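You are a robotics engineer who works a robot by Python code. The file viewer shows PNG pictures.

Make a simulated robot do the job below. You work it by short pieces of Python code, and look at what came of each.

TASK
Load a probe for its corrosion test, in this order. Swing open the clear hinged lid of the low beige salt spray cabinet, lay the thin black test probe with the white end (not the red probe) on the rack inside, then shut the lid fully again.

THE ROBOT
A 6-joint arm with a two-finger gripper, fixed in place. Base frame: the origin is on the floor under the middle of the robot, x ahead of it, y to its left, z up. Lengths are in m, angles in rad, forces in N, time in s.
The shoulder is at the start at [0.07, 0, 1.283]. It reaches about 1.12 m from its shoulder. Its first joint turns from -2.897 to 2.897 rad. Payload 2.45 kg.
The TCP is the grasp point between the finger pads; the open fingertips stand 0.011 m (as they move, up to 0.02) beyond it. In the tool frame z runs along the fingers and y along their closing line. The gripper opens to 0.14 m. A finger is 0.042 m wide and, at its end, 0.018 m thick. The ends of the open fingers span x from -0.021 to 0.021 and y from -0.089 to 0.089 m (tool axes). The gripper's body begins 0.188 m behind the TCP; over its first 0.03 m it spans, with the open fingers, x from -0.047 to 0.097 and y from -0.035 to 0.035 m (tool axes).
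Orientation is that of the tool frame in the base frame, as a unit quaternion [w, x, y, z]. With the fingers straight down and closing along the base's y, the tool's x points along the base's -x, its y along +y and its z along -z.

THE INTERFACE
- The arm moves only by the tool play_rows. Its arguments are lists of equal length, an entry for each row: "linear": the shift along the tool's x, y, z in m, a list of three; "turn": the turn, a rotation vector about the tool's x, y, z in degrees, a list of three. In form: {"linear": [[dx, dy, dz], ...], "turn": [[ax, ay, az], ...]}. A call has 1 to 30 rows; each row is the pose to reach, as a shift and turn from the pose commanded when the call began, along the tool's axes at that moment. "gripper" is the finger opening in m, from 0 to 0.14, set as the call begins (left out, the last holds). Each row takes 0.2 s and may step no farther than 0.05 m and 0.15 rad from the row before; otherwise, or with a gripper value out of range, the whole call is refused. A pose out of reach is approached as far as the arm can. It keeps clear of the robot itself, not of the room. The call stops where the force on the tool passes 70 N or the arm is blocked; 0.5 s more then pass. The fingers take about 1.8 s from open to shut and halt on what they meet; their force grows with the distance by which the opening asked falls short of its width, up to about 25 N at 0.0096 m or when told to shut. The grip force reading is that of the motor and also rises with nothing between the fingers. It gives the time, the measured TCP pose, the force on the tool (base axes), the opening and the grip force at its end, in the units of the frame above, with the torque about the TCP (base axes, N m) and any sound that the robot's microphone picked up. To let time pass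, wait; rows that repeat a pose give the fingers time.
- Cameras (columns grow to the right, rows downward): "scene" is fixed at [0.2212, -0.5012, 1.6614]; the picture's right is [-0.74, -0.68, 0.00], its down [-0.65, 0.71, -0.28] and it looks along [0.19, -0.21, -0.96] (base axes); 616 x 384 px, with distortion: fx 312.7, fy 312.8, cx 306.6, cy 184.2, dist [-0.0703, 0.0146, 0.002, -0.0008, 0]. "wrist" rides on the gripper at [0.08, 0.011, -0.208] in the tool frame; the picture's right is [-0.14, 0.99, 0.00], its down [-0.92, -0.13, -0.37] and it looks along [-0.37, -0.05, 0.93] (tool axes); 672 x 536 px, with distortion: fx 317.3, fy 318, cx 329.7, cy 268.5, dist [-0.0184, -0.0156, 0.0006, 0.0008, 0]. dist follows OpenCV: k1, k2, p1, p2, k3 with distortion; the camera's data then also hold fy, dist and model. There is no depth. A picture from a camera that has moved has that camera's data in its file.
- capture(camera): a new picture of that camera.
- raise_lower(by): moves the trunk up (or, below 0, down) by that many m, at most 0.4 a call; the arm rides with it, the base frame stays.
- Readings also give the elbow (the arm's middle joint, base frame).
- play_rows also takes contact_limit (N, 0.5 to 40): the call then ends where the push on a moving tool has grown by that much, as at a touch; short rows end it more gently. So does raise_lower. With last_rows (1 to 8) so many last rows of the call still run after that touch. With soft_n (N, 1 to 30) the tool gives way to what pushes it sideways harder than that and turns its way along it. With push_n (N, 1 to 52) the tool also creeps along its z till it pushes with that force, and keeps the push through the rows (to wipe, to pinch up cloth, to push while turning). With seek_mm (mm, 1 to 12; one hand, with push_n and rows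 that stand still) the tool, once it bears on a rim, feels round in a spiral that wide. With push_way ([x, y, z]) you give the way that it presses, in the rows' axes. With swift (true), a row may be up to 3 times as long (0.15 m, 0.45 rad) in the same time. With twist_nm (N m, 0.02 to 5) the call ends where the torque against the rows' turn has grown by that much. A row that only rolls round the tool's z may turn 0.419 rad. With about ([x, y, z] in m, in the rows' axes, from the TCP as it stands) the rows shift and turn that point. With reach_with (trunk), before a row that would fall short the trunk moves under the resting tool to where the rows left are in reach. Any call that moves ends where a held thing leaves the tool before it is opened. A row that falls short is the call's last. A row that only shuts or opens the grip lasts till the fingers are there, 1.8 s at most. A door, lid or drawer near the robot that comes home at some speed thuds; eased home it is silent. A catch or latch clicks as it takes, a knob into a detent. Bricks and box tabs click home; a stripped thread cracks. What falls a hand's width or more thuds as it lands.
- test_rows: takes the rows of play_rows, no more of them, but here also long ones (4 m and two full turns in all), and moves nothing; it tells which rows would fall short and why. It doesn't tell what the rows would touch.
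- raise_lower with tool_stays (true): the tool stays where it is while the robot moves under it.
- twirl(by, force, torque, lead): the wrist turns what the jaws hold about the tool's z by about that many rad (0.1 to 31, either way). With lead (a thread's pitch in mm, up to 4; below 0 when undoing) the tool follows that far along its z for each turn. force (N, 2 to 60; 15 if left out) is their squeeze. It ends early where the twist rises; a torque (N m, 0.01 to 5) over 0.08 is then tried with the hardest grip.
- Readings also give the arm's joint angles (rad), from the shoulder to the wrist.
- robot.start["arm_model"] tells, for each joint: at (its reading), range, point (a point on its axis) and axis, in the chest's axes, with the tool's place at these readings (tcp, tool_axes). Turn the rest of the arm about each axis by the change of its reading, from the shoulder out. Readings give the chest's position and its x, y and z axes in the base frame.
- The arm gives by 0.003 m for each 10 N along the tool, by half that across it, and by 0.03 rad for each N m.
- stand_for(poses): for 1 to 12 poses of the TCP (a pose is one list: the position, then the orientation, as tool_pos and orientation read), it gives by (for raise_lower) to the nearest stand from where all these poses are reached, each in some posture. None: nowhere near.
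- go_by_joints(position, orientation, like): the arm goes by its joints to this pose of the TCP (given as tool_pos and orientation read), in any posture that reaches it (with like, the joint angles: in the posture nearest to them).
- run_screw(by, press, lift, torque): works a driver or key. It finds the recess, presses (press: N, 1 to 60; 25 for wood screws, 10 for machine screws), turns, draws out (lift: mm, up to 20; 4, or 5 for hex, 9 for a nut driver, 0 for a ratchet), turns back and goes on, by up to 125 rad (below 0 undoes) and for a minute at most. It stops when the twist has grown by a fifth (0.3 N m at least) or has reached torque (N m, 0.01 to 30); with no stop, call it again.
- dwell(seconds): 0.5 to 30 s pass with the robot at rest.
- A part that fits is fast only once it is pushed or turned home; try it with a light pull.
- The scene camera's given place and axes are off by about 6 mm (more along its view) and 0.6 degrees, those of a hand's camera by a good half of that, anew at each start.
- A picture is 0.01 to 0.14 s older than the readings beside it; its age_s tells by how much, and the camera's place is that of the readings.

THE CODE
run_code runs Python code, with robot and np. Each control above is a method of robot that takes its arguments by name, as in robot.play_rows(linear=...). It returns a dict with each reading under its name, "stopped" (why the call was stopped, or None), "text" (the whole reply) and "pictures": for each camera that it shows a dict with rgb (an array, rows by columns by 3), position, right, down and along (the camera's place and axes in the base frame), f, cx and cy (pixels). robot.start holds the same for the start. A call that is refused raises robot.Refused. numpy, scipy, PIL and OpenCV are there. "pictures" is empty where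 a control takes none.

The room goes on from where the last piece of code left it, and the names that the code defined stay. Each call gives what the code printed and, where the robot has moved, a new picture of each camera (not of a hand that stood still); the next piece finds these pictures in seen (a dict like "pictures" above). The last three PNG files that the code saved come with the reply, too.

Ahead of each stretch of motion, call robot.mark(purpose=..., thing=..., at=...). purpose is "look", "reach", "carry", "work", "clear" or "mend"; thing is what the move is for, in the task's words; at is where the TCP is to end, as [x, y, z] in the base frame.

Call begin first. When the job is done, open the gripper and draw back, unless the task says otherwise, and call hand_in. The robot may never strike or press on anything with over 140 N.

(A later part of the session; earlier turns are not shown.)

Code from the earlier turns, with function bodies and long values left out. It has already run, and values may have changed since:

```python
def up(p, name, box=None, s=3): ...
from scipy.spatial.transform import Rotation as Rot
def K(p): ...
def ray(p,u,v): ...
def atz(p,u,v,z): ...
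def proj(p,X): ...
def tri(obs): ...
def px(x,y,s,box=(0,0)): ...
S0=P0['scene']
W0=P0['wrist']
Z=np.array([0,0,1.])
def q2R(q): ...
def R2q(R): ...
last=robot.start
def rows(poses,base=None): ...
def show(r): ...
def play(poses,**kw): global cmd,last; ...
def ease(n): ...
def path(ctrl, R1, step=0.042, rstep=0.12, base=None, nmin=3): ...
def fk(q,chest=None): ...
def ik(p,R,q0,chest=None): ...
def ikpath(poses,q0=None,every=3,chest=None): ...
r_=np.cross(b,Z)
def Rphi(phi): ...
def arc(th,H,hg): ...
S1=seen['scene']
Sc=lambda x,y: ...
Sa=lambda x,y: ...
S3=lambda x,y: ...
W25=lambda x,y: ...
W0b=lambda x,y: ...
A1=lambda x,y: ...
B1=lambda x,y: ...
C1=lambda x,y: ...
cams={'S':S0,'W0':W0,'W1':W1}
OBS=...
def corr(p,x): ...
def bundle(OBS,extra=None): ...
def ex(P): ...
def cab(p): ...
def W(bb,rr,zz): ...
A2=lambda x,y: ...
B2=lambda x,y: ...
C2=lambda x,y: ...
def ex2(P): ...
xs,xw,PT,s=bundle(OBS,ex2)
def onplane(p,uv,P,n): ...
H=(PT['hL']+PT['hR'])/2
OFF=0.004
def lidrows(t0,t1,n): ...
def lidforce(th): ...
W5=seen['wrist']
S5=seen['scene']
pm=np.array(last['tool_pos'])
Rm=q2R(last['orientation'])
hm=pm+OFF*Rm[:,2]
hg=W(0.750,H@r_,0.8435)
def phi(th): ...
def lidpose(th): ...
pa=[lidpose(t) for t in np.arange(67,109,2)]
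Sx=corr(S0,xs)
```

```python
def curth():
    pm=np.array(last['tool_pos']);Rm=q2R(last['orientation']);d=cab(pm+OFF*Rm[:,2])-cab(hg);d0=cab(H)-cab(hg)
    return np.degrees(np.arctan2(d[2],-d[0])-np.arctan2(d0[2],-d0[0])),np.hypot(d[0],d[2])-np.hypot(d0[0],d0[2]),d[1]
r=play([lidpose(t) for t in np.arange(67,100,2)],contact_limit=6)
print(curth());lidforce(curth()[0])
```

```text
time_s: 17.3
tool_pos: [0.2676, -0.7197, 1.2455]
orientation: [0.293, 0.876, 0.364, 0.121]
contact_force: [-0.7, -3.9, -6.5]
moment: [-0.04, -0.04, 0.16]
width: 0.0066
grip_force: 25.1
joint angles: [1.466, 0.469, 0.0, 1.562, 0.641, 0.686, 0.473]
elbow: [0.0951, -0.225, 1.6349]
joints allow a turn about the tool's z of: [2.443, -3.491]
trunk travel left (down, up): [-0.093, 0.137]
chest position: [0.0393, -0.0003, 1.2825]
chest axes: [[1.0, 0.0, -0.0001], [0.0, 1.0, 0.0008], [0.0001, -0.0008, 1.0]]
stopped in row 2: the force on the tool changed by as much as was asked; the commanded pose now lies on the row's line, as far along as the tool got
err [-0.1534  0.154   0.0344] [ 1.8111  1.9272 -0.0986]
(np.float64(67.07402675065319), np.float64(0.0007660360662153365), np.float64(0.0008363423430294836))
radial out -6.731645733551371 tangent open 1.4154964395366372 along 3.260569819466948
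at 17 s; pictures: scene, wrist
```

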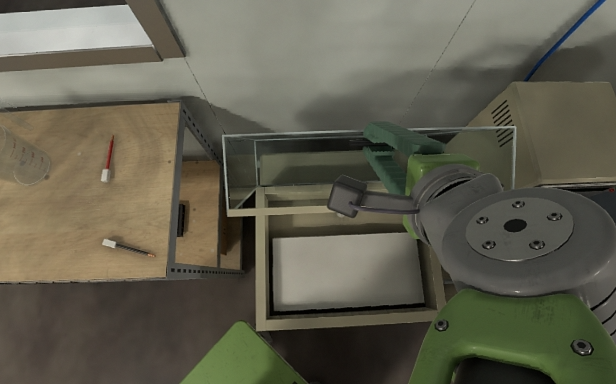

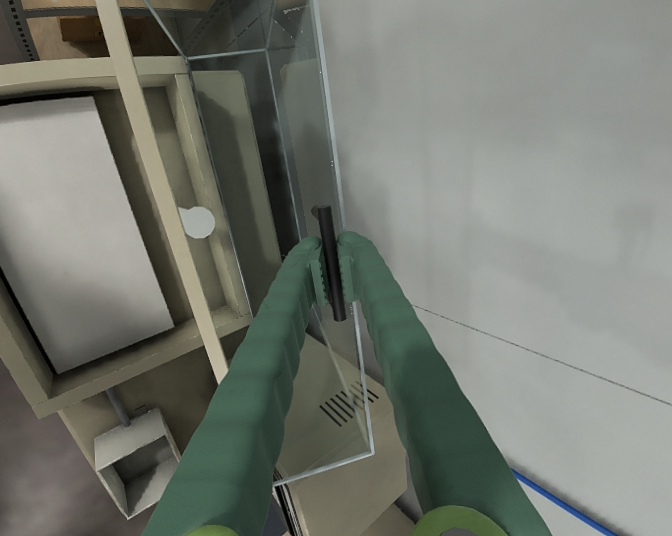

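```python
cmd=list(lidpose(67.1))
r=play([lidpose(t) for t in np.arange(69,100,2)],contact_limit=10)
print(curth());lidforce(curth()[0])
```

```text
time_s: 24.1
tool_pos: [0.3672, -0.8207, 1.2387]
orientation: [0.284, 0.879, 0.364, 0.118]
contact_force: [1.9, 1.9, -3.5]
moment: [-0.23, 0.14, -0.23]
width: 0.0059
grip_force: 24.2
joint angles: [1.337, 0.792, 0.0, 1.011, 0.429, 0.834, 0.81]
elbow: [0.1454, -0.3144, 1.5454]
joints allow a turn about the tool's z of: [2.094, -3.665]
trunk travel left (down, up): [-0.093, 0.137]
chest position: [0.0395, 0.0003, 1.2837]
chest axes: [[1.0, 0.0, -0.0003], [0.0, 1.0, 0.0002], [0.0003, -0.0002, 1.0]]
stopped in row 12: the force on the tool changed by as much as was asked; the commanded pose now lies on the row's line, as far along as the tool got
err [-0.0538  0.053   0.0276] [ 2.6912  2.6445 -0.1962]
(np.float64(87.40039015706482), np.float64(0.00119125012789556), np.float64(0.002318991017997929))
radial out -3.406833112951381 tangent open 0.8022319575107505 along -2.6869893983502195
at 24 s; pictures: scene, wrist
```

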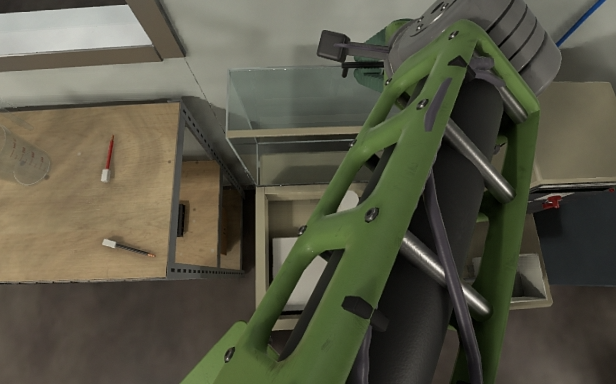

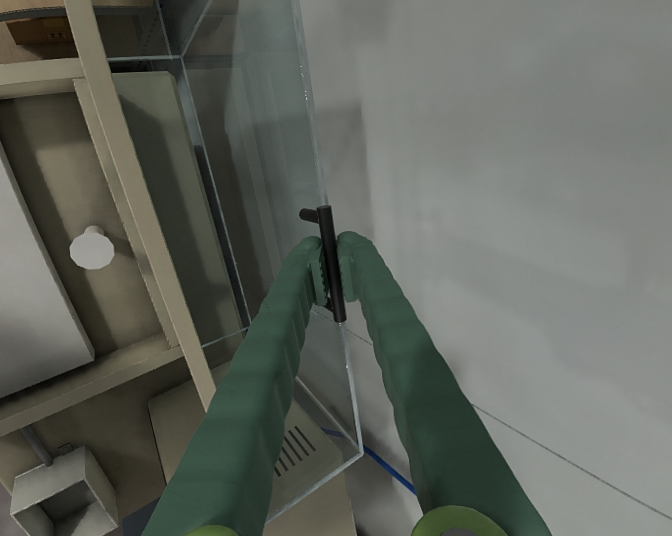

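```python
cmd=list(lidpose(87.4))
def lidpose(th):
    R=Rphi(phi(th)); return (arc(th,H,hg)-OFF*R[:,2]+np.array([0,0.001,0])+r_*np.interp(th,[0,22,65,88],[0,0.001,0.0028,0.002]),R)
r=play([lidpose(t) for t in np.arange(89,106,2)],contact_limit=9)
print(curth());lidforce(curth()[0])
```

```text
time_s: 27.4
tool_pos: [0.4071, -0.8598, 1.2217]
orientation: [0.306, 0.872, 0.361, 0.128]
contact_force: [-4.8, 0.4, -1.7]
moment: [0.16, -0.11, 0.24]
width: 0.0059
grip_force: 24.0
joint angles: [1.304, 0.941, 0.0, 0.798, 0.431, 0.843, 0.855]
elbow: [0.1666, -0.3467, 1.4967]
joints allow a turn about the tool's z of: [2.094, -3.84]
trunk travel left (down, up): [-0.093, 0.137]
chest position: [0.0384, -0.0, 1.2832]
chest axes: [[1.0, 0.0, 0.0003], [0.0, 1.0, 0.0002], [-0.0003, -0.0002, 1.0]]
stopped in row 6: the force on the tool changed by as much as was asked; the commanded pose now lies on the row's line, as far along as the tool got
err [-0.0406  0.0394  0.0304] [ 4.5193  4.3506 -0.1681]
(np.float64(95.7327526471957), np.float64(0.0017013055059516002), np.float64(0.0019429652476267156))
radial out -2.929822591780494 tangent open -2.8117536181990883 along 3.0984159132106455
at 27 s; pictures: scene, wrist
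```

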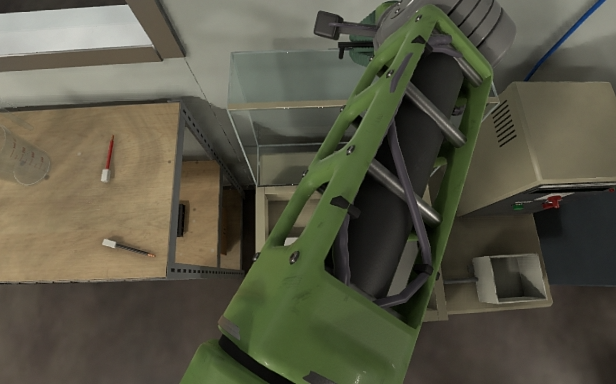

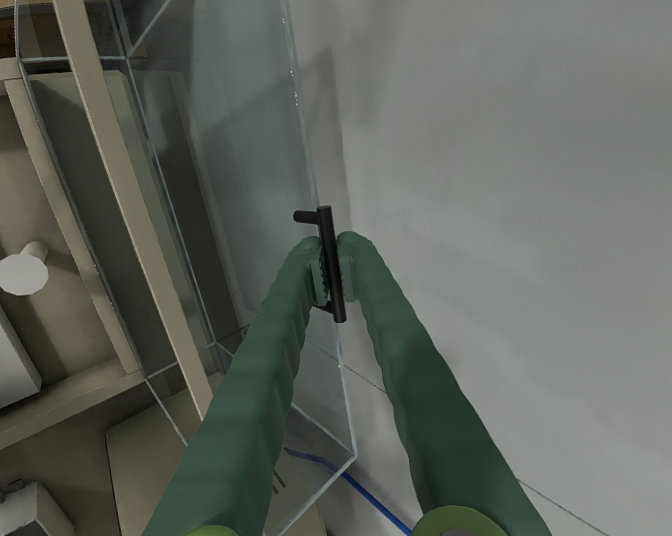

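```python
W6=seen['wrist'];S6=seen['scene']
TH_OPEN=95.7
openpose=(np.array(last['tool_pos']),q2R(last['orientation']))
up(S1,'a.png',(90,225,170,270),16)
pe=atz(Sx,*S3(308,726),0.948);pt=atz(Sx,*S3(465,769),0.948);pw=atz(Sx,*S3(328,731),0.948)
print(pe,pt,pw,np.linalg.norm(pe-pt),cab(pw))
ax=(pe-pt)/np.linalg.norm(pe-pt);print(np.degrees(np.arctan2(ax[1],ax[0])))
def Rdown(x): 
    x=np.array([x[0],x[1],0]);x/=np.linalg.norm(x);return np.stack([x,np.cross(-Z,x),-Z],1)
Rp=Rdown(ax)
def path2(ctrl,R1,r0=0.0,r1=1.0,step=0.042,rstep=0.13,base=None,nmin=3):
    # as path, but the turn takes place between the fractions r0 and r1 of the way
    p0,R0=base or cmd
    rv=Rot.from_matrix(R0.T@R1).as_rotvec()
    for n in range(nmin,61):
        pp=path(ctrl,R0,step=9,base=(p0,R0),nmin=n)
        u=np.clip((ease(n)-r0)/(r1-r0),0,1);u=0.5*u+0.5*(u*u*(3-2*u))
        P=np.array([p0]+[p for p,_ in pp])
        if np.linalg.norm(np.diff(P,axis=0),axis=1).max()<=step and np.abs(np.diff(np.r_[0,u])).max()*np.linalg.norm(rv)<=rstep: break
    return [(p,R0@Rot.from_rotvec(rv*e).as_matrix()) for (p,_),e in zip(pp,u)]
ph=pw+np.array([0,0,0.10])
p0,R0=openpose
pa=path2([p0-0.10*R0[:,2]+0.004*R0[:,1],p0-0.20*R0[:,2],ph+np.array([-0.08,-0.10,0.28]),ph+np.array([0,0,0.15]),ph],Rp,0.08,0.9,step=0.048,base=openpose)
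print(len(pa));ikpath(pa,every=2);print(robot.test_rows(**rows(pa))['text'])
print([ (R0.T@(p-p0)).round(4) for p,_ in pa[:6]])
```

```text
[ 0.61   -0.2446  0.948 ] [ 0.4948 -0.3086  0.948 ] [ 0.5952 -0.2532  0.948 ] 0.13173831966780453 [ 0.6008 -0.2398  0.948 ]
29.05992346170714
27
0 [ 0.406 -0.859  1.224] [1.3  0.93 0.   0.8  0.43 0.84 0.86] 0.0 elbow [ 0.16 -0.35  1.5 ] wrist [ 0.26 -0.72  1.47]
2 [ 0.397 -0.849  1.241] [1.31 0.88 0.   0.86 0.44 0.84 0.84] 0.0 elbow [ 0.16 -0.34  1.52] wrist [ 0.25 -0.71  1.49]
4 [ 0.383 -0.823  1.272] [1.32 0.77 0.   0.98 0.45 0.84 0.83] 0.0 elbow [ 0.15 -0.31  1.55] wrist [ 0.24 -0.68  1.52]
6 [ 0.379 -0.771  1.302] [1.3  0.62 0.   1.15 0.4  0.84 0.89] 0.0 elbow [ 0.14 -0.27  1.6 ] wrist [ 0.25 -0.64  1.56]
8 [ 0.393 -0.697  1.316] [1.23 0.47 0.   1.33 0.3  0.83 1.03] 0.0 elbow [ 0.14 -0.21  1.64] wrist [ 0.27 -0.57  1.59]
10 [ 0.419 -0.614  1.315] [1.11 0.36 0.   1.47 0.17 0.87 1.25] 0.0 elbow [ 0.15 -0.16  1.66] wrist [ 0.32 -0.51  1.6 ]
12 [ 0.452 -0.528  1.302] [0.96 0.3  0.   1.55 0.05 0.94 1.51] 0.0 elbow [ 0.16 -0.13  1.67] wrist [ 0.38 -0.44  1.6 ]
14 [ 0.49  -0.445  1.276] [ 0.8   0.3   0.    1.59 -0.02  1.01  1.74] 0.0 elbow [ 0.18 -0.11  1.67] wrist [ 0.44 -0.39  1.59]
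16 [ 0.527 -0.37   1.24 ] [ 0.66  0.34  0.    1.61 -0.04  1.06  1.93] 0.0 elbow [ 0.21 -0.11  1.66] wrist [ 0.5  -0.34  1.56]
18 [ 0.559 -0.311  1.193] [ 0.55  0.41  0.    1.63 -0.02  1.05  2.07] 0.0 elbow [ 0.24 -0.11  1.65] wrist [ 0.55 -0.3   1.51]
20 [ 0.582 -0.273  1.14 ] [ 0.49  0.5   0.    1.64 -0.    1.    2.15] 0.0 elbow [ 0.27 -0.11  1.63] wrist [ 0.58 -0.27  1.46]
22 [ 0.592 -0.257  1.091] [0.46 0.56 0.   1.67 0.   0.91 2.18] 0.0 elbow [ 0.3  -0.11  1.61] wrist [ 0.59 -0.26  1.41]
24 [ 0.595 -0.253  1.059] [0.45 0.61 0.   1.69 0.   0.85 2.19] 0.0 elbow [ 0.31 -0.12  1.6 ] wrist [ 0.6  -0.25  1.38]
26 [ 0.595 -0.253  1.048] [0.45 0.62 0.   1.69 0.   0.83 2.19] 0.0 elbow [ 0.32 -0.12  1.6 ] wrist [ 0.6  -0.25  1.37]
every row is in reach
[array([ 0.    ,  0.0001, -0.0028]), array([ 0.    ,  0.0004, -0.011 ]), array([ 0.0005,  0.0006, -0.0247]), array([ 0.0026,  0.0003, -0.0434]), array([ 0.0088, -0.0017, -0.0663]), array([ 0.0221, -0.0064, -0.0909])]
at 27 s; pictures: scene, wrist, a.png
```

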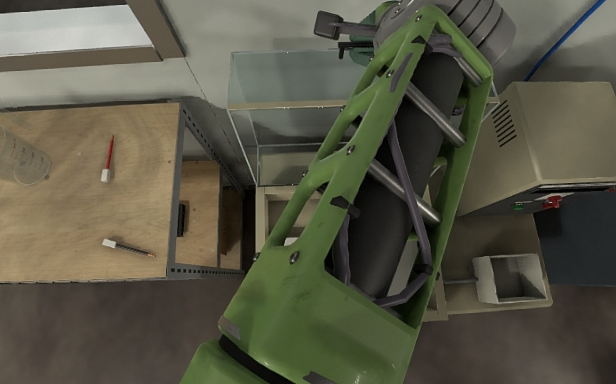

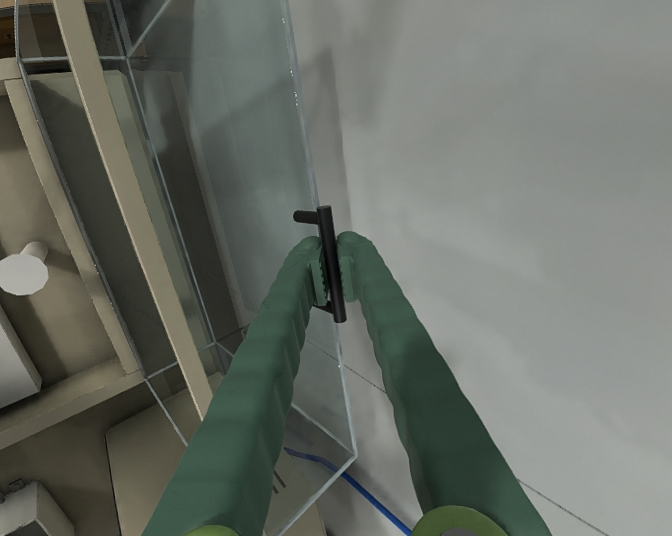

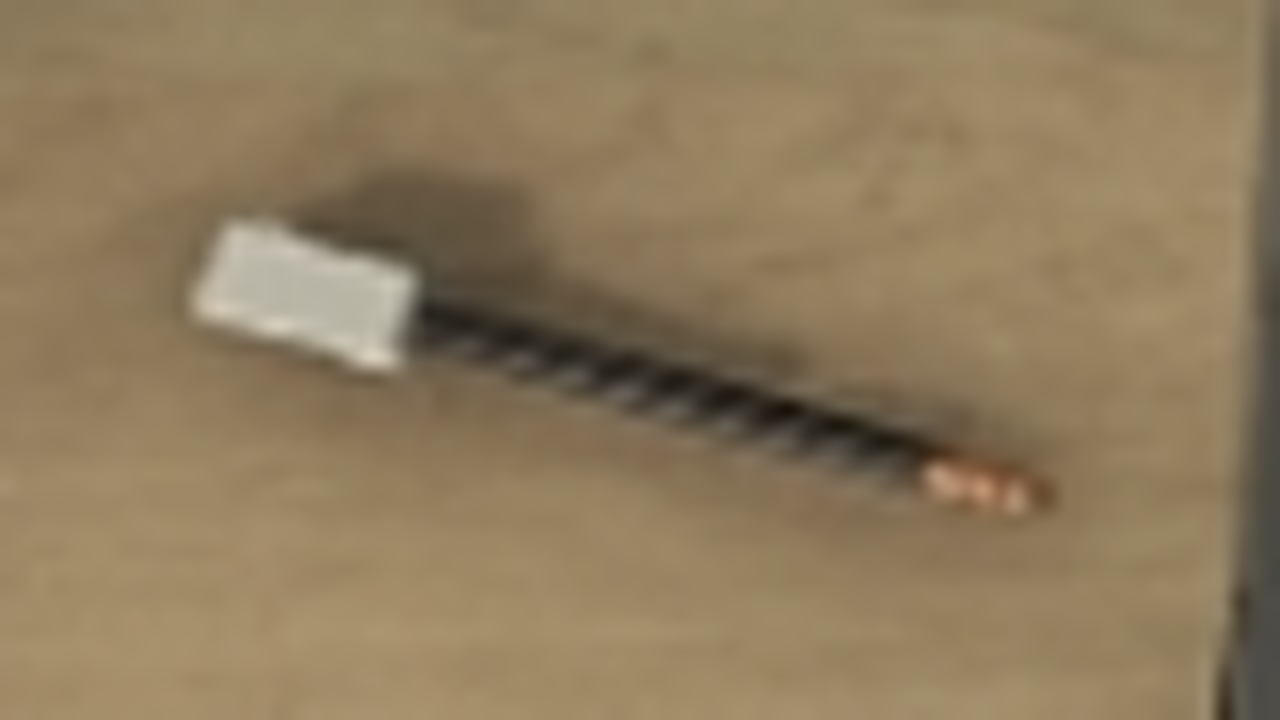

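```python
cmd=list(lidpose(95.6))
p0,R0=cmd
pb=p0-0.05*R0[:,2]+0.003*R0[:,1]
robot.mark(purpose="clear",thing="handle of the clear hinged lid",at=pb.tolist())
pa=[(p0,R0)]*3+path([pb],R0,step=0.025,base=(p0+0.001*R0[:,1],R0))
r=play(pa,gripper=0.022)
```

```text
time_s: 31.0
tool_pos: [0.3887, -0.8402, 1.2596]
orientation: [0.308, 0.871, 0.361, 0.129]
contact_force: [0.1, 0.1, 0.2]
moment: [-0.02, 0.0, -0.01]
width: 0.0219
grip_force: 0.0
joint angles: [1.325, 0.833, 0.0, 0.904, 0.449, 0.85, 0.827]
elbow: [0.1493, -0.326, 1.5348]
joints allow a turn about the tool's z of: [2.094, -3.84]
trunk travel left (down, up): [-0.093, 0.137]
chest position: [0.0388, -0.0, 1.2832]
chest axes: [[1.0, 0.0, -0.0001], [0.0, 1.0, 0.0002], [0.0001, -0.0002, 1.0]]
err [ 0.003  -0.0025 -0.002 ] [-0.4443 -0.6365 -0.1287]
at 31 s; pictures: scene, wrist
```

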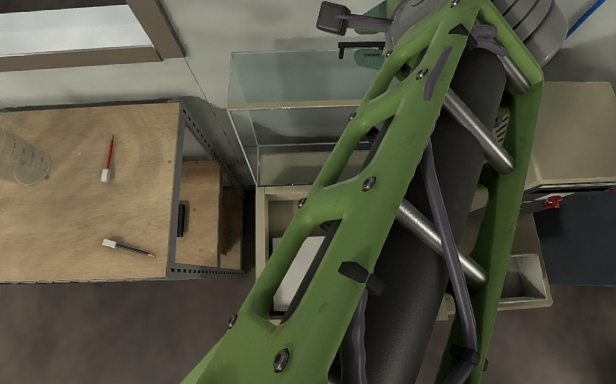

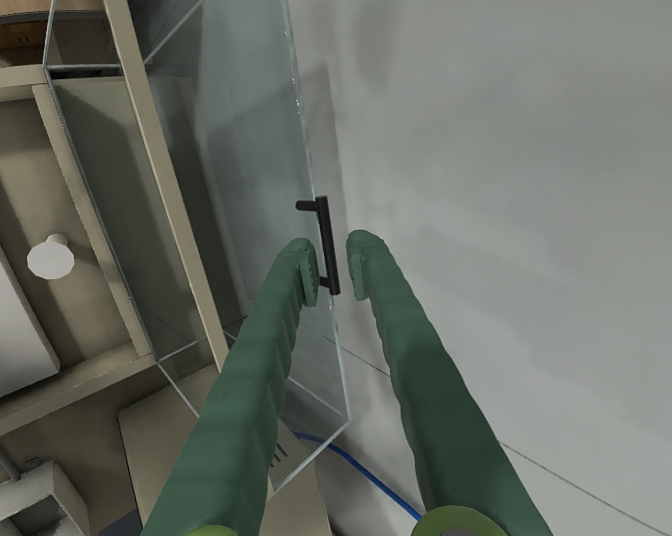

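```python
W7=seen['wrist'];S7=seen['scene'];pb_open=(pb.copy(),R0.copy())
ph=pw+np.array([0,0,0.09])
pa=path2([pb-0.12*R0[:,2],ph+np.array([-0.06,-0.08,0.26]),ph+np.array([0,0,0.10]),ph],Rp,0.03,0.9,step=0.048)
print(len(pa),[cab(p).round(3) for p,_ in pa[:14]])
t=robot.test_rows(**rows(pa))['text'];print(t)
if t.startswith('every'):
    robot.mark(purpose="reach",thing="thin black test probe with the white end",at=(pw+0.015*Z).tolist())
    r=play(pa,gripper=0.05)
```

```text
25 [array([0.862, 0.322, 1.264]), array([0.856, 0.321, 1.27 ]), array([0.846, 0.315, 1.279]), array([0.833, 0.303, 1.288]), array([0.818, 0.284, 1.295]), array([0.802, 0.259, 1.3  ]), array([0.784, 0.229, 1.303]), array([0.766, 0.196, 1.302]), array([0.748, 0.158, 1.299]), array([0.73 , 0.119, 1.294]), array([0.712, 0.078, 1.286]), array([0.694, 0.035, 1.275]), array([ 0.677, -0.007,  1.261]), array([ 0.662, -0.048,  1.245])]
every row is in reach
time_s: 36.4
tool_pos: [0.5998, -0.2569, 1.0338]
orientation: [0.005, 0.968, 0.251, 0.004]
contact_force: [-0.2, -0.1, 0.1]
moment: [0.0, -0.01, 0.0]
width: 0.0501
grip_force: 0.1
joint angles: [0.452, 0.642, 0.0, 1.7, -0.003, 0.791, 2.187]
elbow: [0.3226, -0.1241, 1.5907]
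joints allow a turn about the tool's z of: [0.698, -5.061]
trunk travel left (down, up): [-0.093, 0.137]
chest position: [0.0389, 0.0003, 1.2833]
chest axes: [[1.0, 0.0, -0.0002], [0.0, 1.0, 0.0], [0.0002, 0.0, 1.0]]
err [ 0.0046 -0.0037 -0.0042] [-0.4396 -0.5874  0.0131]
at 36 s; pictures: scene, wrist
```

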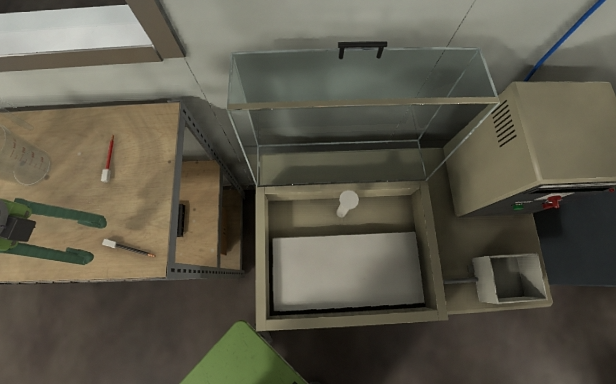

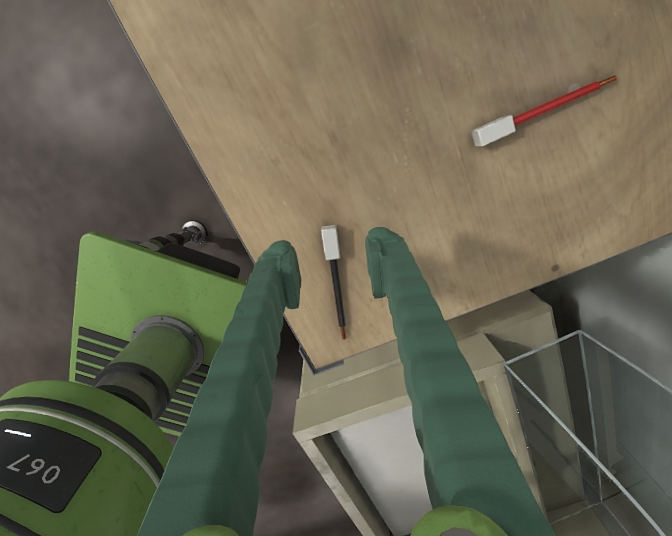

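```python
W8=seen['wrist'];S8=seen['scene'];cams['W8']=W8
def sync():
    global cmd
    cmd=[np.array(last['tool_pos']),q2R(last['orientation'])]
sync()
up(W8,'a.png',(295,215,375,350),10)
up(W8,'b.png',(460,60,630,285),6)
up(S1,'c.png',(85,120,185,290),8)
```

```text
at 36 s; pictures: a.png, b.png, c.png
```

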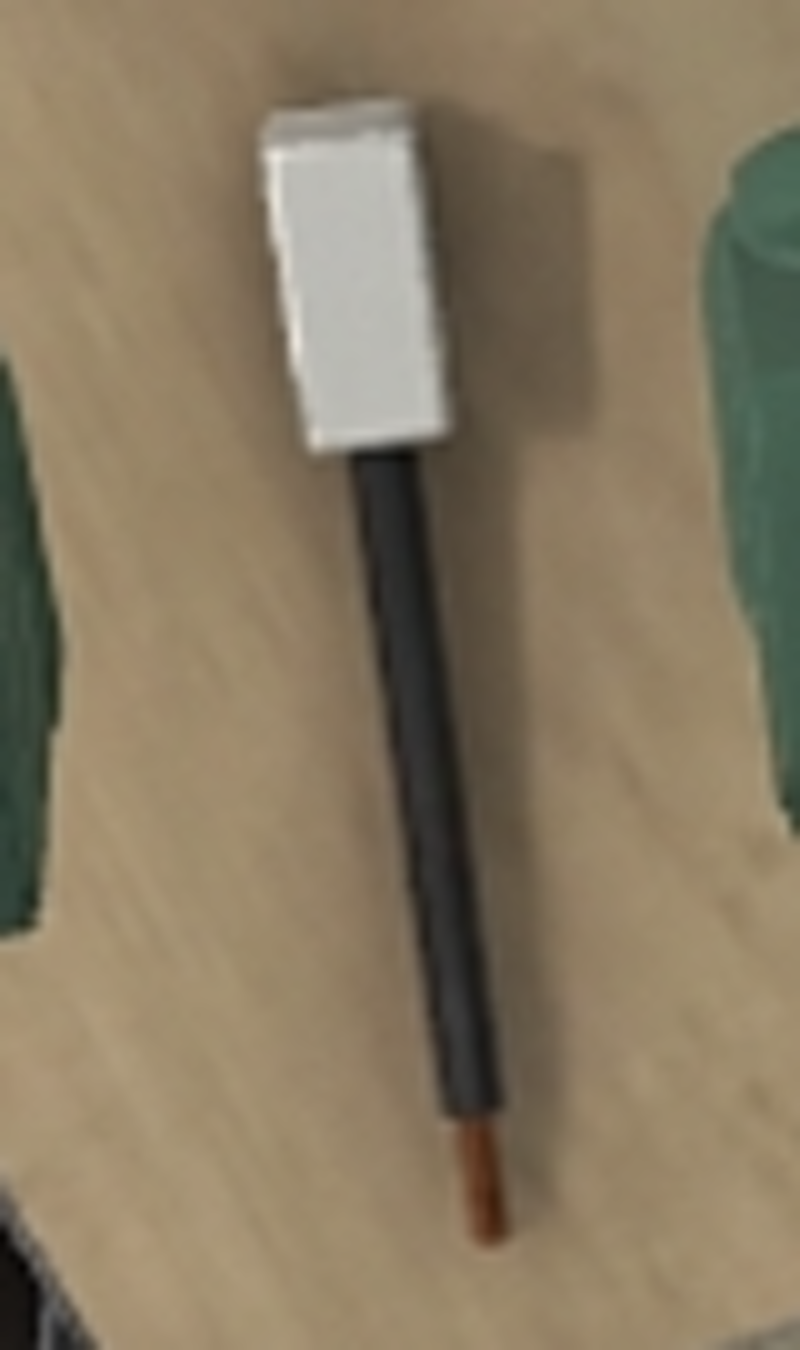

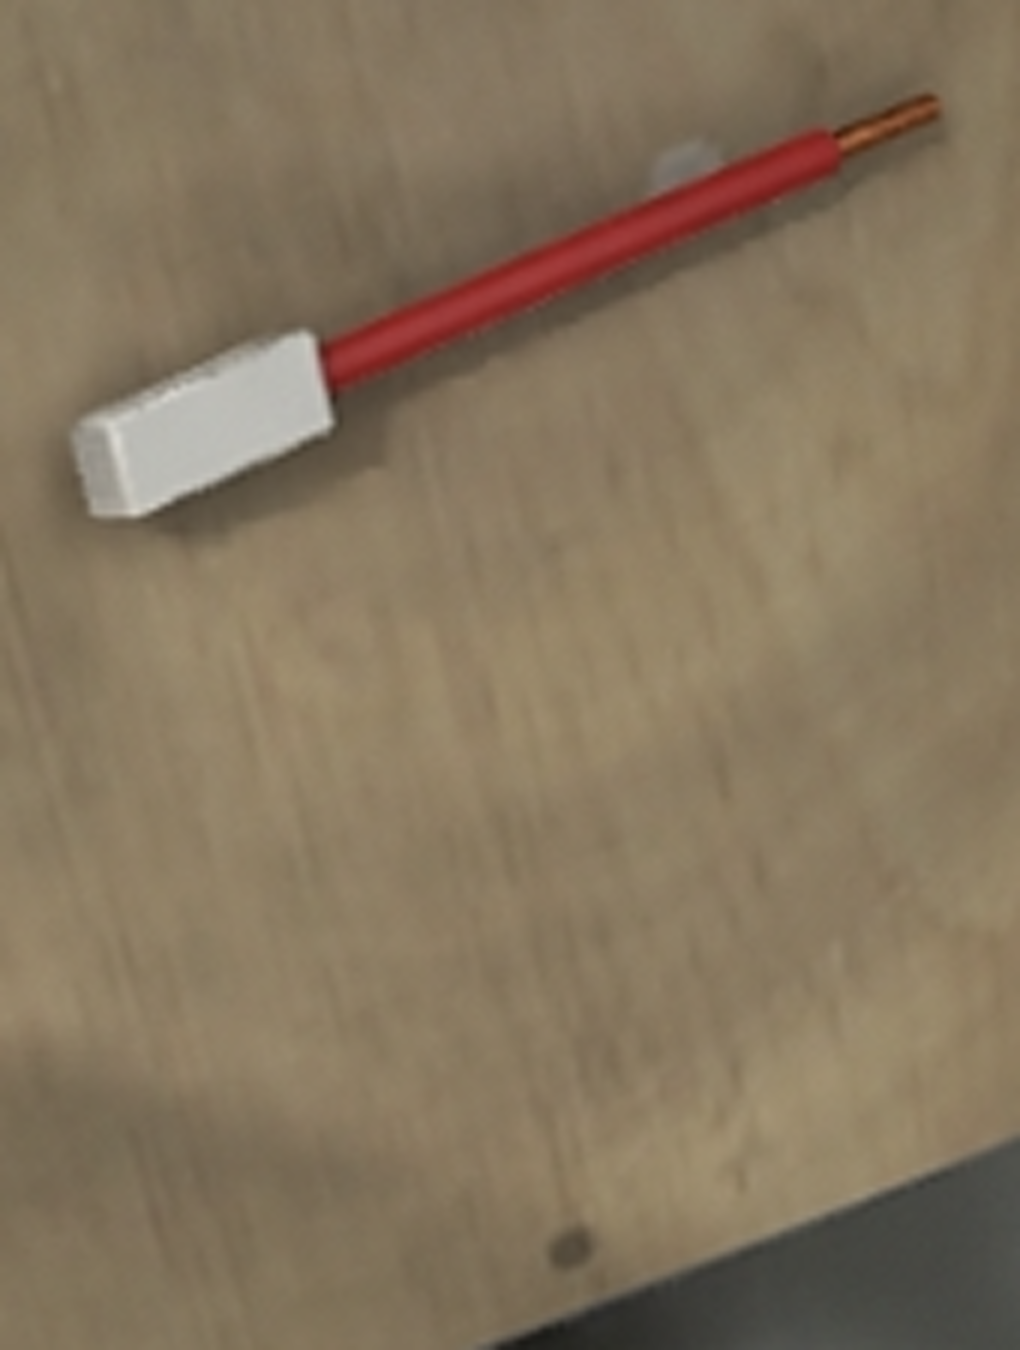

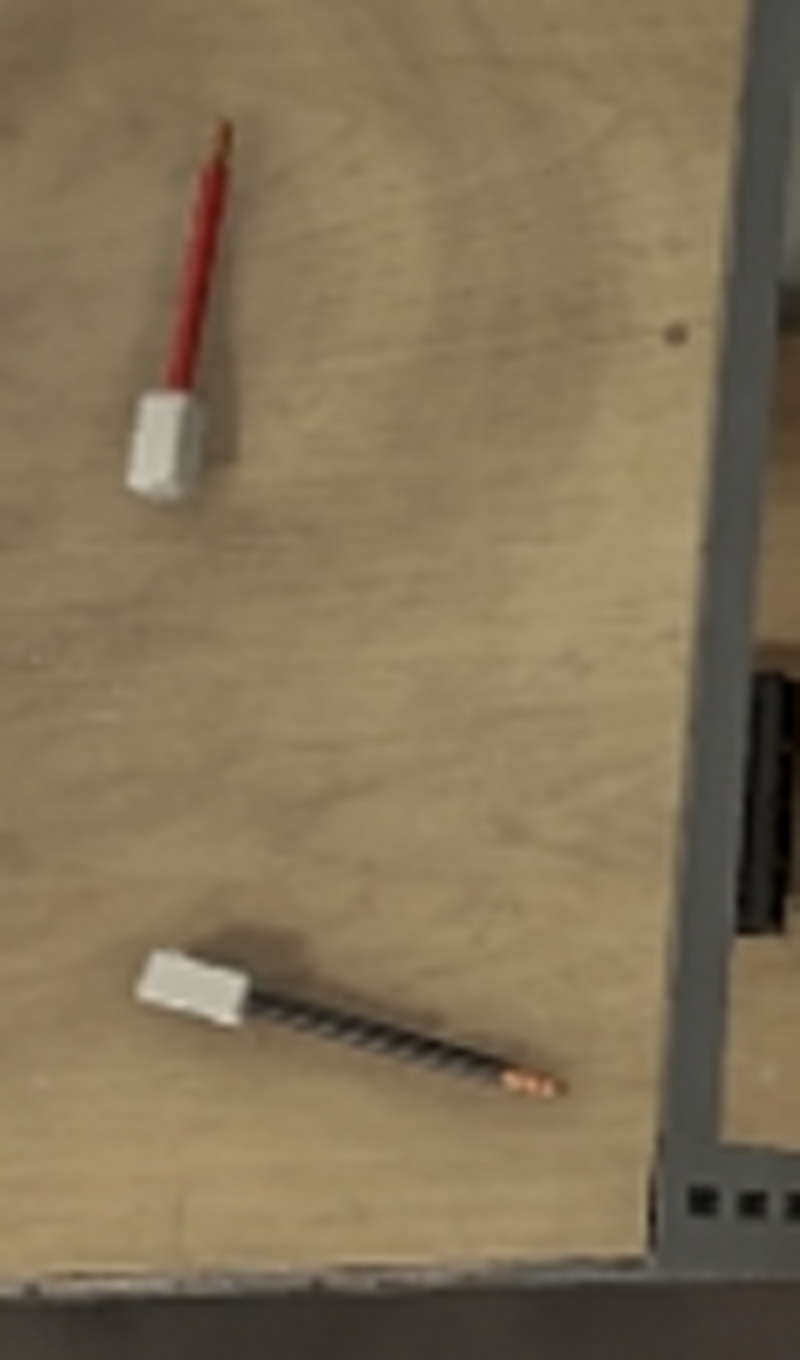

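```python
A8=lambda x,y:px(x,y,10,(295,215));B8=lambda x,y:px(x,y,6,(460,60));C8=lambda x,y:px(x,y,8,(85,120));D8=lambda x,y:px(x,y,16,(90,225))
OBS['ptip']={'S':D8(1050,496),'W8':A8(490,1243),'W0':W25(1020,626)}
OBS['pneck']={'S':D8(922,470),'W8':A8(474,1114)}
OBS['rtip']={'S':C8(226,120),'W8':B8(938,105),'W0':W25(927,908)}
OBS['spot']={'S':C8(677,334),'W8':B8(571,1247),'W0':W25(860,785)}
OBS['pe1']={'S':D8(192,308),'W8':A8(261,148)}
OBS['pe2']={'S':D8(230,218),'W8':A8(413,130)}
OBS.pop('rend')
xs,xw,PT,s=bundle(OBS,ex2)
print(xs,xw,s.cost)
for n,p in PT.items(): print(n,p,cab(p))
Wc=corr(W8,xw);Sx=corr(S0,xs)
zt=(PT['pe1'][2]+PT['pe2'][2])/2
cs=np.array([atz(Wc,*A8(*a),zt) for a in [(261,148),(413,130),(452,436),(308,453)]])
print(cs,np.linalg.norm(cs-np.roll(cs,1,0),axis=1))
pw=cs.mean(0);ax=pw-PT['ptip'];print(pw,np.degrees(np.arctan2(ax[1],ax[0])))
```

```text
[ 0.0051 -0.0038 -0.0001  0.0031  0.0089 -0.0003] [-0.0008 -0.0007  0.0008  0.0017 -0.0043  0.0017] 13.498726310146687
lidBL [ 0.4706 -0.5932  0.9693] [0.7519 0.0894 0.9693]
lidBR [ 0.1408 -0.9244  0.9686] [0.7512 0.5567 0.9686]
lidFL [ 0.2178 -0.3409  0.9694] [0.3947 0.0884 0.9694]
botBL [ 0.4728 -0.5941  0.8437] [0.7541 0.0884 0.8437]
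botBR [ 0.1403 -0.927   0.8452] [0.7527 0.5589 0.8452]
rimBL [ 0.4427 -0.594   0.8404] [0.7326 0.1095 0.8404]
rimBR [ 0.1418 -0.8936  0.8407] [0.7303 0.5342 0.8407]
noz [ 0.2604 -0.7131  0.9244] [0.6872 0.3225 0.9244]
rackBL [ 0.3508 -0.5234  0.8002] [0.6177 0.1242 0.8002]
rackBR [ 0.0711 -0.803   0.8002] [0.6163 0.5197 0.8002]
rackFL [ 0.2172 -0.3903  0.8003] [0.4291 0.1239 0.8003]
rackFR [-0.0604 -0.6688  0.8002] [0.4284 0.5171 0.8002]
hL [ 0.0612 -0.4552  0.9505] [0.3642 0.2798 0.9505]
hR [ 0.0019 -0.5156  0.9503] [0.3646 0.3645 0.9503]
botFR [-0.1113 -0.6738  0.8492] [0.3958 0.5566 0.8492]
ptip [ 0.4958 -0.3108  0.9491] [ 0.5708 -0.1289  0.9491]
rtip [ 0.811  -0.4298  0.9494] [ 0.8783 -0.2664  0.9494]
lidFR [-0.1122 -0.6716  0.9696] [0.3936 0.5556 0.9696]
postL [ 0.0776 -0.4819  0.9504] [0.3946 0.2873 0.9504]
postR [ 0.028  -0.5306  0.9504] [0.3938 0.3567 0.9504]
pneck [ 0.5114 -0.3023  0.9514] [ 0.5759 -0.1458  0.9514]
spot [ 0.6471 -0.4815  0.9449] [ 0.7984 -0.1143  0.9449]
pe1 [ 0.603  -0.2451  0.959 ] [ 0.6006 -0.251   0.959 ]
pe2 [ 0.6094 -0.2573  0.9591] [ 0.6138 -0.2468  0.9591]
[[ 0.603  -0.2451  0.959 ]
 [ 0.6095 -0.2574  0.959 ]
 [ 0.5834 -0.2714  0.959 ]
 [ 0.577  -0.2594  0.959 ]] [0.0297 0.0139 0.0296 0.0137]
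[ 0.5932 -0.2583  0.959 ] 28.310241759743732
at 36 s; pictures: none, as the robot has not moved
```

```python
Rp=Rdown(ax)
pg=np.array([pw[0],pw[1],0.9685])-0.003*Rp[:,0]
r=play(path([pg+0.025*Z,pg],Rp,step=0.02),gripper=0.04)
e=np.array(r['tool_pos'])-pg
if not r['stopped'] and np.linalg.norm(r['contact_force'])<2 and np.linalg.norm(e)<0.003:
    r=play([(pg,Rp)],gripper=0.0)
```

```text
time_s: 38.0
tool_pos: [0.588, -0.2601, 0.9682]
orientation: [-0.001, 0.969, 0.246, 0.0]
contact_force: [0.4, 0.7, 0.6]
moment: [-0.01, -0.05, -0.05]
width: 0.0398
grip_force: 0.1
joint angles: [0.466, 0.738, 0.0, 1.731, 0.002, 0.674, 2.178]
elbow: [0.3455, -0.1362, 1.566]
joints allow a turn about the tool's z of: [0.698, -5.061]
trunk travel left (down, up): [-0.093, 0.137]
chest position: [0.0387, 0.0002, 1.2833]
chest axes: [[1.0, 0.0, 0.0], [0.0, 1.0, 0.0], [0.0, 0.0, 1.0]]
err [-0.0026 -0.0004 -0.0003] [0.1111 0.028  0.1792]
time_s: 39.1
tool_pos: [0.588, -0.26, 0.9682]
orientation: [-0.001, 0.969, 0.246, 0.0]
contact_force: [0.0, -0.1, 0.3]
mean force: [0.09, 0.06, 0.14]
moment: [0.03, 0.0, 0.01]
width: 0.0138
grip_force: 24.8
joint angles: [0.466, 0.738, 0.0, 1.731, 0.002, 0.672, 2.178]
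elbow: [0.3455, -0.1362, 1.566]
joints allow a turn about the tool's z of: [0.698, -5.061]
trunk travel left (down, up): [-0.093, 0.137]
chest position: [0.0387, 0.0002, 1.2833]
chest axes: [[1.0, 0.0, 0.0], [0.0, 1.0, 0.0], [0.0, 0.0, 1.0]]
err [-0.0026 -0.0003 -0.0003] [0.1111 0.028  0.1792]
at 39 s; pictures: scene, wrist
```

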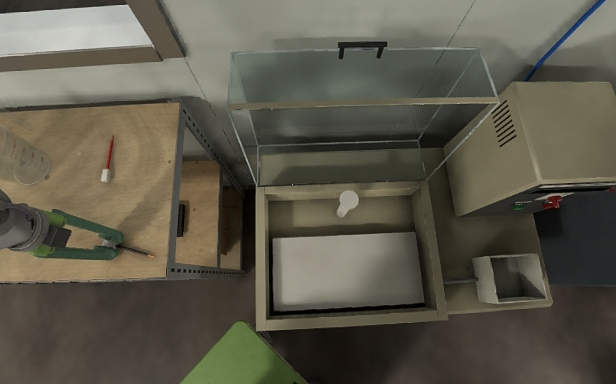

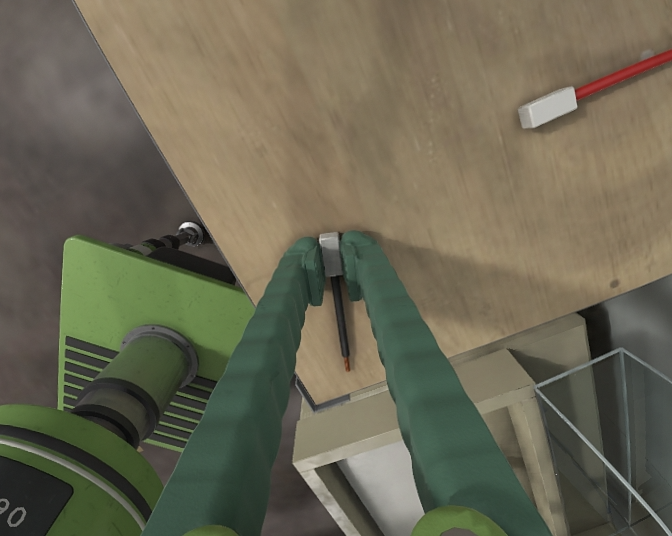

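```python
W9=seen['wrist']
Rr=Rphi(90); pr=W(0.523,0.277,0.801+0.0232)
pa=path2([pg+0.12*Z,W(0.55,0.0,1.07),pr+0.26*Z,pr+0.018*Z],Rr,0.1,0.8,step=0.046)
print(len(pa),[cab(p).round(3) for p,_ in pa])
t=robot.test_rows(**rows(pa))['text'];print(t)
if t.startswith('every'):
    robot.mark(purpose="carry",thing="black test probe onto the rack inside the cabinet",at=pr.tolist())
    r=play(pa)
```

```text
23 [array([ 0.602, -0.232,  0.972]), array([ 0.602, -0.231,  0.981]), array([ 0.601, -0.226,  0.996]), array([ 0.598, -0.215,  1.013]), array([ 0.594, -0.195,  1.029]), array([ 0.589, -0.167,  1.042]), array([ 0.583, -0.133,  1.052]), array([ 0.576, -0.095,  1.057]), array([ 0.569, -0.053,  1.06 ]), array([ 0.562, -0.009,  1.059]), array([0.555, 0.035, 1.055]), array([0.548, 0.08 , 1.048]), array([0.542, 0.124, 1.036]), array([0.536, 0.165, 1.02 ]), array([0.532, 0.201, 0.999]), array([0.528, 0.23 , 0.973]), array([0.526, 0.252, 0.945]), array([0.524, 0.265, 0.916]), array([0.523, 0.272, 0.891]), array([0.523, 0.276, 0.87 ]), array([0.523, 0.277, 0.855]), array([0.523, 0.277, 0.845]), array([0.523, 0.277, 0.842])]
every row is in reach
time_s: 44.1
tool_pos: [0.1729, -0.5658, 0.8436]
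orientation: [-0.002, 0.924, 0.384, -0.002]
contact_force: [0.0, -0.9, -0.3]
moment: [0.01, -0.01, 0.01]
width: 0.0138
grip_force: 24.6
joint angles: [1.388, 0.967, 0.0, 1.702, -0.009, 0.476, 0.977]
elbow: [0.1355, -0.3609, 1.4861]
joints allow a turn about the tool's z of: [1.92, -4.014]
trunk travel left (down, up): [-0.093, 0.137]
chest position: [0.0388, -0.0, 1.2833]
chest axes: [[1.0, 0.0, -0.0001], [0.0, 1.0, 0.0002], [0.0001, -0.0002, 1.0]]
err [-0.003  -0.0007  0.0014] [ 0.1234  0.2995 -0.066 ]
at 44 s; pictures: scene, wrist
```

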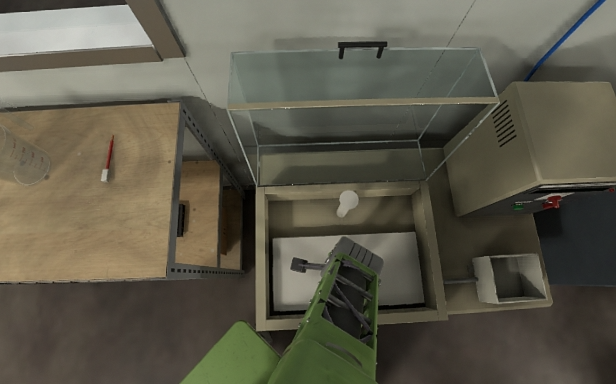

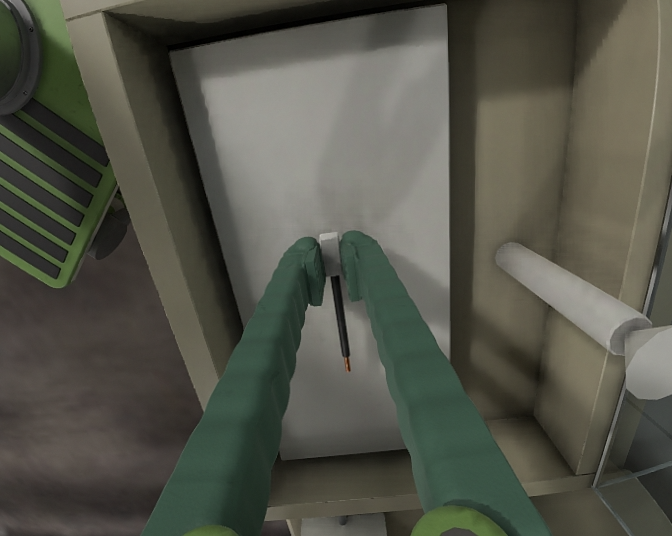

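```python
W10=seen['wrist']
for n in ('rackBL','rackFL','rackFR'): print(n,proj(corr(W10,xw),PT[n]))
p0=cmd[0].copy()
r=play([(p0-Z*d,Rr) for d in [0.004,0.008,0.012,0.015,0.017,0.019,0.0205,0.022,0.0235,0.025]],contact_limit=2.5)
```

```text
rackBL [[444.4757   5.166 ]]
rackFL [[165.0544  54.1537]]
rackFR [[279.6868 460.8012]]
time_s: 46.4
tool_pos: [0.1745, -0.5653, 0.8209]
orientation: [-0.001, 0.924, 0.384, -0.002]
contact_force: [0.0, -0.8, 2.5]
moment: [-0.01, -0.02, 0.0]
width: 0.0138
grip_force: 25.1
joint angles: [1.386, 1.012, 0.0, 1.682, -0.009, 0.447, 0.977]
elbow: [0.1408, -0.3685, 1.4672]
joints allow a turn about the tool's z of: [1.92, -4.014]
trunk travel left (down, up): [-0.093, 0.137]
chest position: [0.0387, 0.0003, 1.2833]
chest axes: [[1.0, 0.0, 0.0], [0.0, 1.0, -0.0001], [0.0, 0.0001, 1.0]]
err [-0.0014 -0.0002  0.0037] [ 0.0177  0.2555 -0.066 ]
at 46 s; pictures: scene, wrist
```

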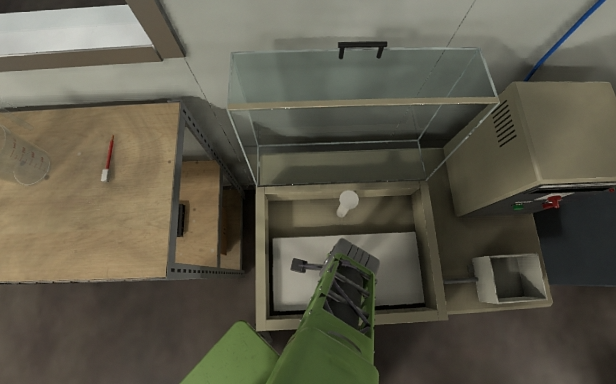

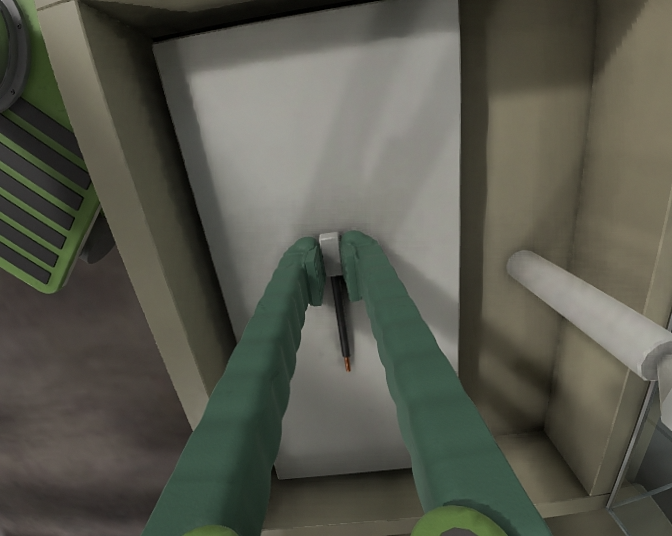

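```python
p0=cmd[0].copy(); pu=p0+0.07*Z
robot.mark(purpose="clear",thing="black test probe on the rack",at=pu.tolist())
r=play([(p0+0.001*Z,Rr),(p0+0.0015*Z,Rr),(p0+0.002*Z,Rr)]+path([pu],Rr,step=0.025,base=(p0+0.002*Z,Rr)),gripper=0.034)
W11=robot.capture(camera='wrist')['pictures']['wrist']
# where the open lid's bar is now
Wc=corr(W7,xw)
po,Ro=openpose
print('bar by grip',po+OFF*Ro[:,2],cab(po+OFF*Ro[:,2]))
up(W7,'a.png',(280,180,380,310),8);up(S8,'b.png',(325,30,400,70),12);up(W6,'c.png',(280,190,380,335),8)
```

```text
time_s: 48.5
tool_pos: [0.1743, -0.5663, 0.8882]
orientation: [-0.001, 0.924, 0.384, -0.002]
contact_force: [-0.8, -0.3, 0.5]
moment: [-0.02, 0.02, -0.01]
width: 0.0336
grip_force: 0.1
joint angles: [1.388, 0.878, 0.0, 1.73, -0.007, 0.538, 0.976]
elbow: [0.1328, -0.3396, 1.5173]
joints allow a turn about the tool's z of: [1.92, -3.84]
trunk travel left (down, up): [-0.093, 0.137]
chest position: [0.0387, 0.0001, 1.2832]
chest axes: [[1.0, 0.0, 0.0], [0.0, 1.0, 0.0001], [0.0, -0.0001, 1.0]]
err [-0.0016 -0.0012  0.001 ] [ 0.0177  0.2555 -0.066 ]
bar by grip [ 0.4089 -0.8616  1.2186] [0.8972 0.3232 1.2186]
at 48 s; pictures: scene, wrist, a.png, b.png, c.png
```

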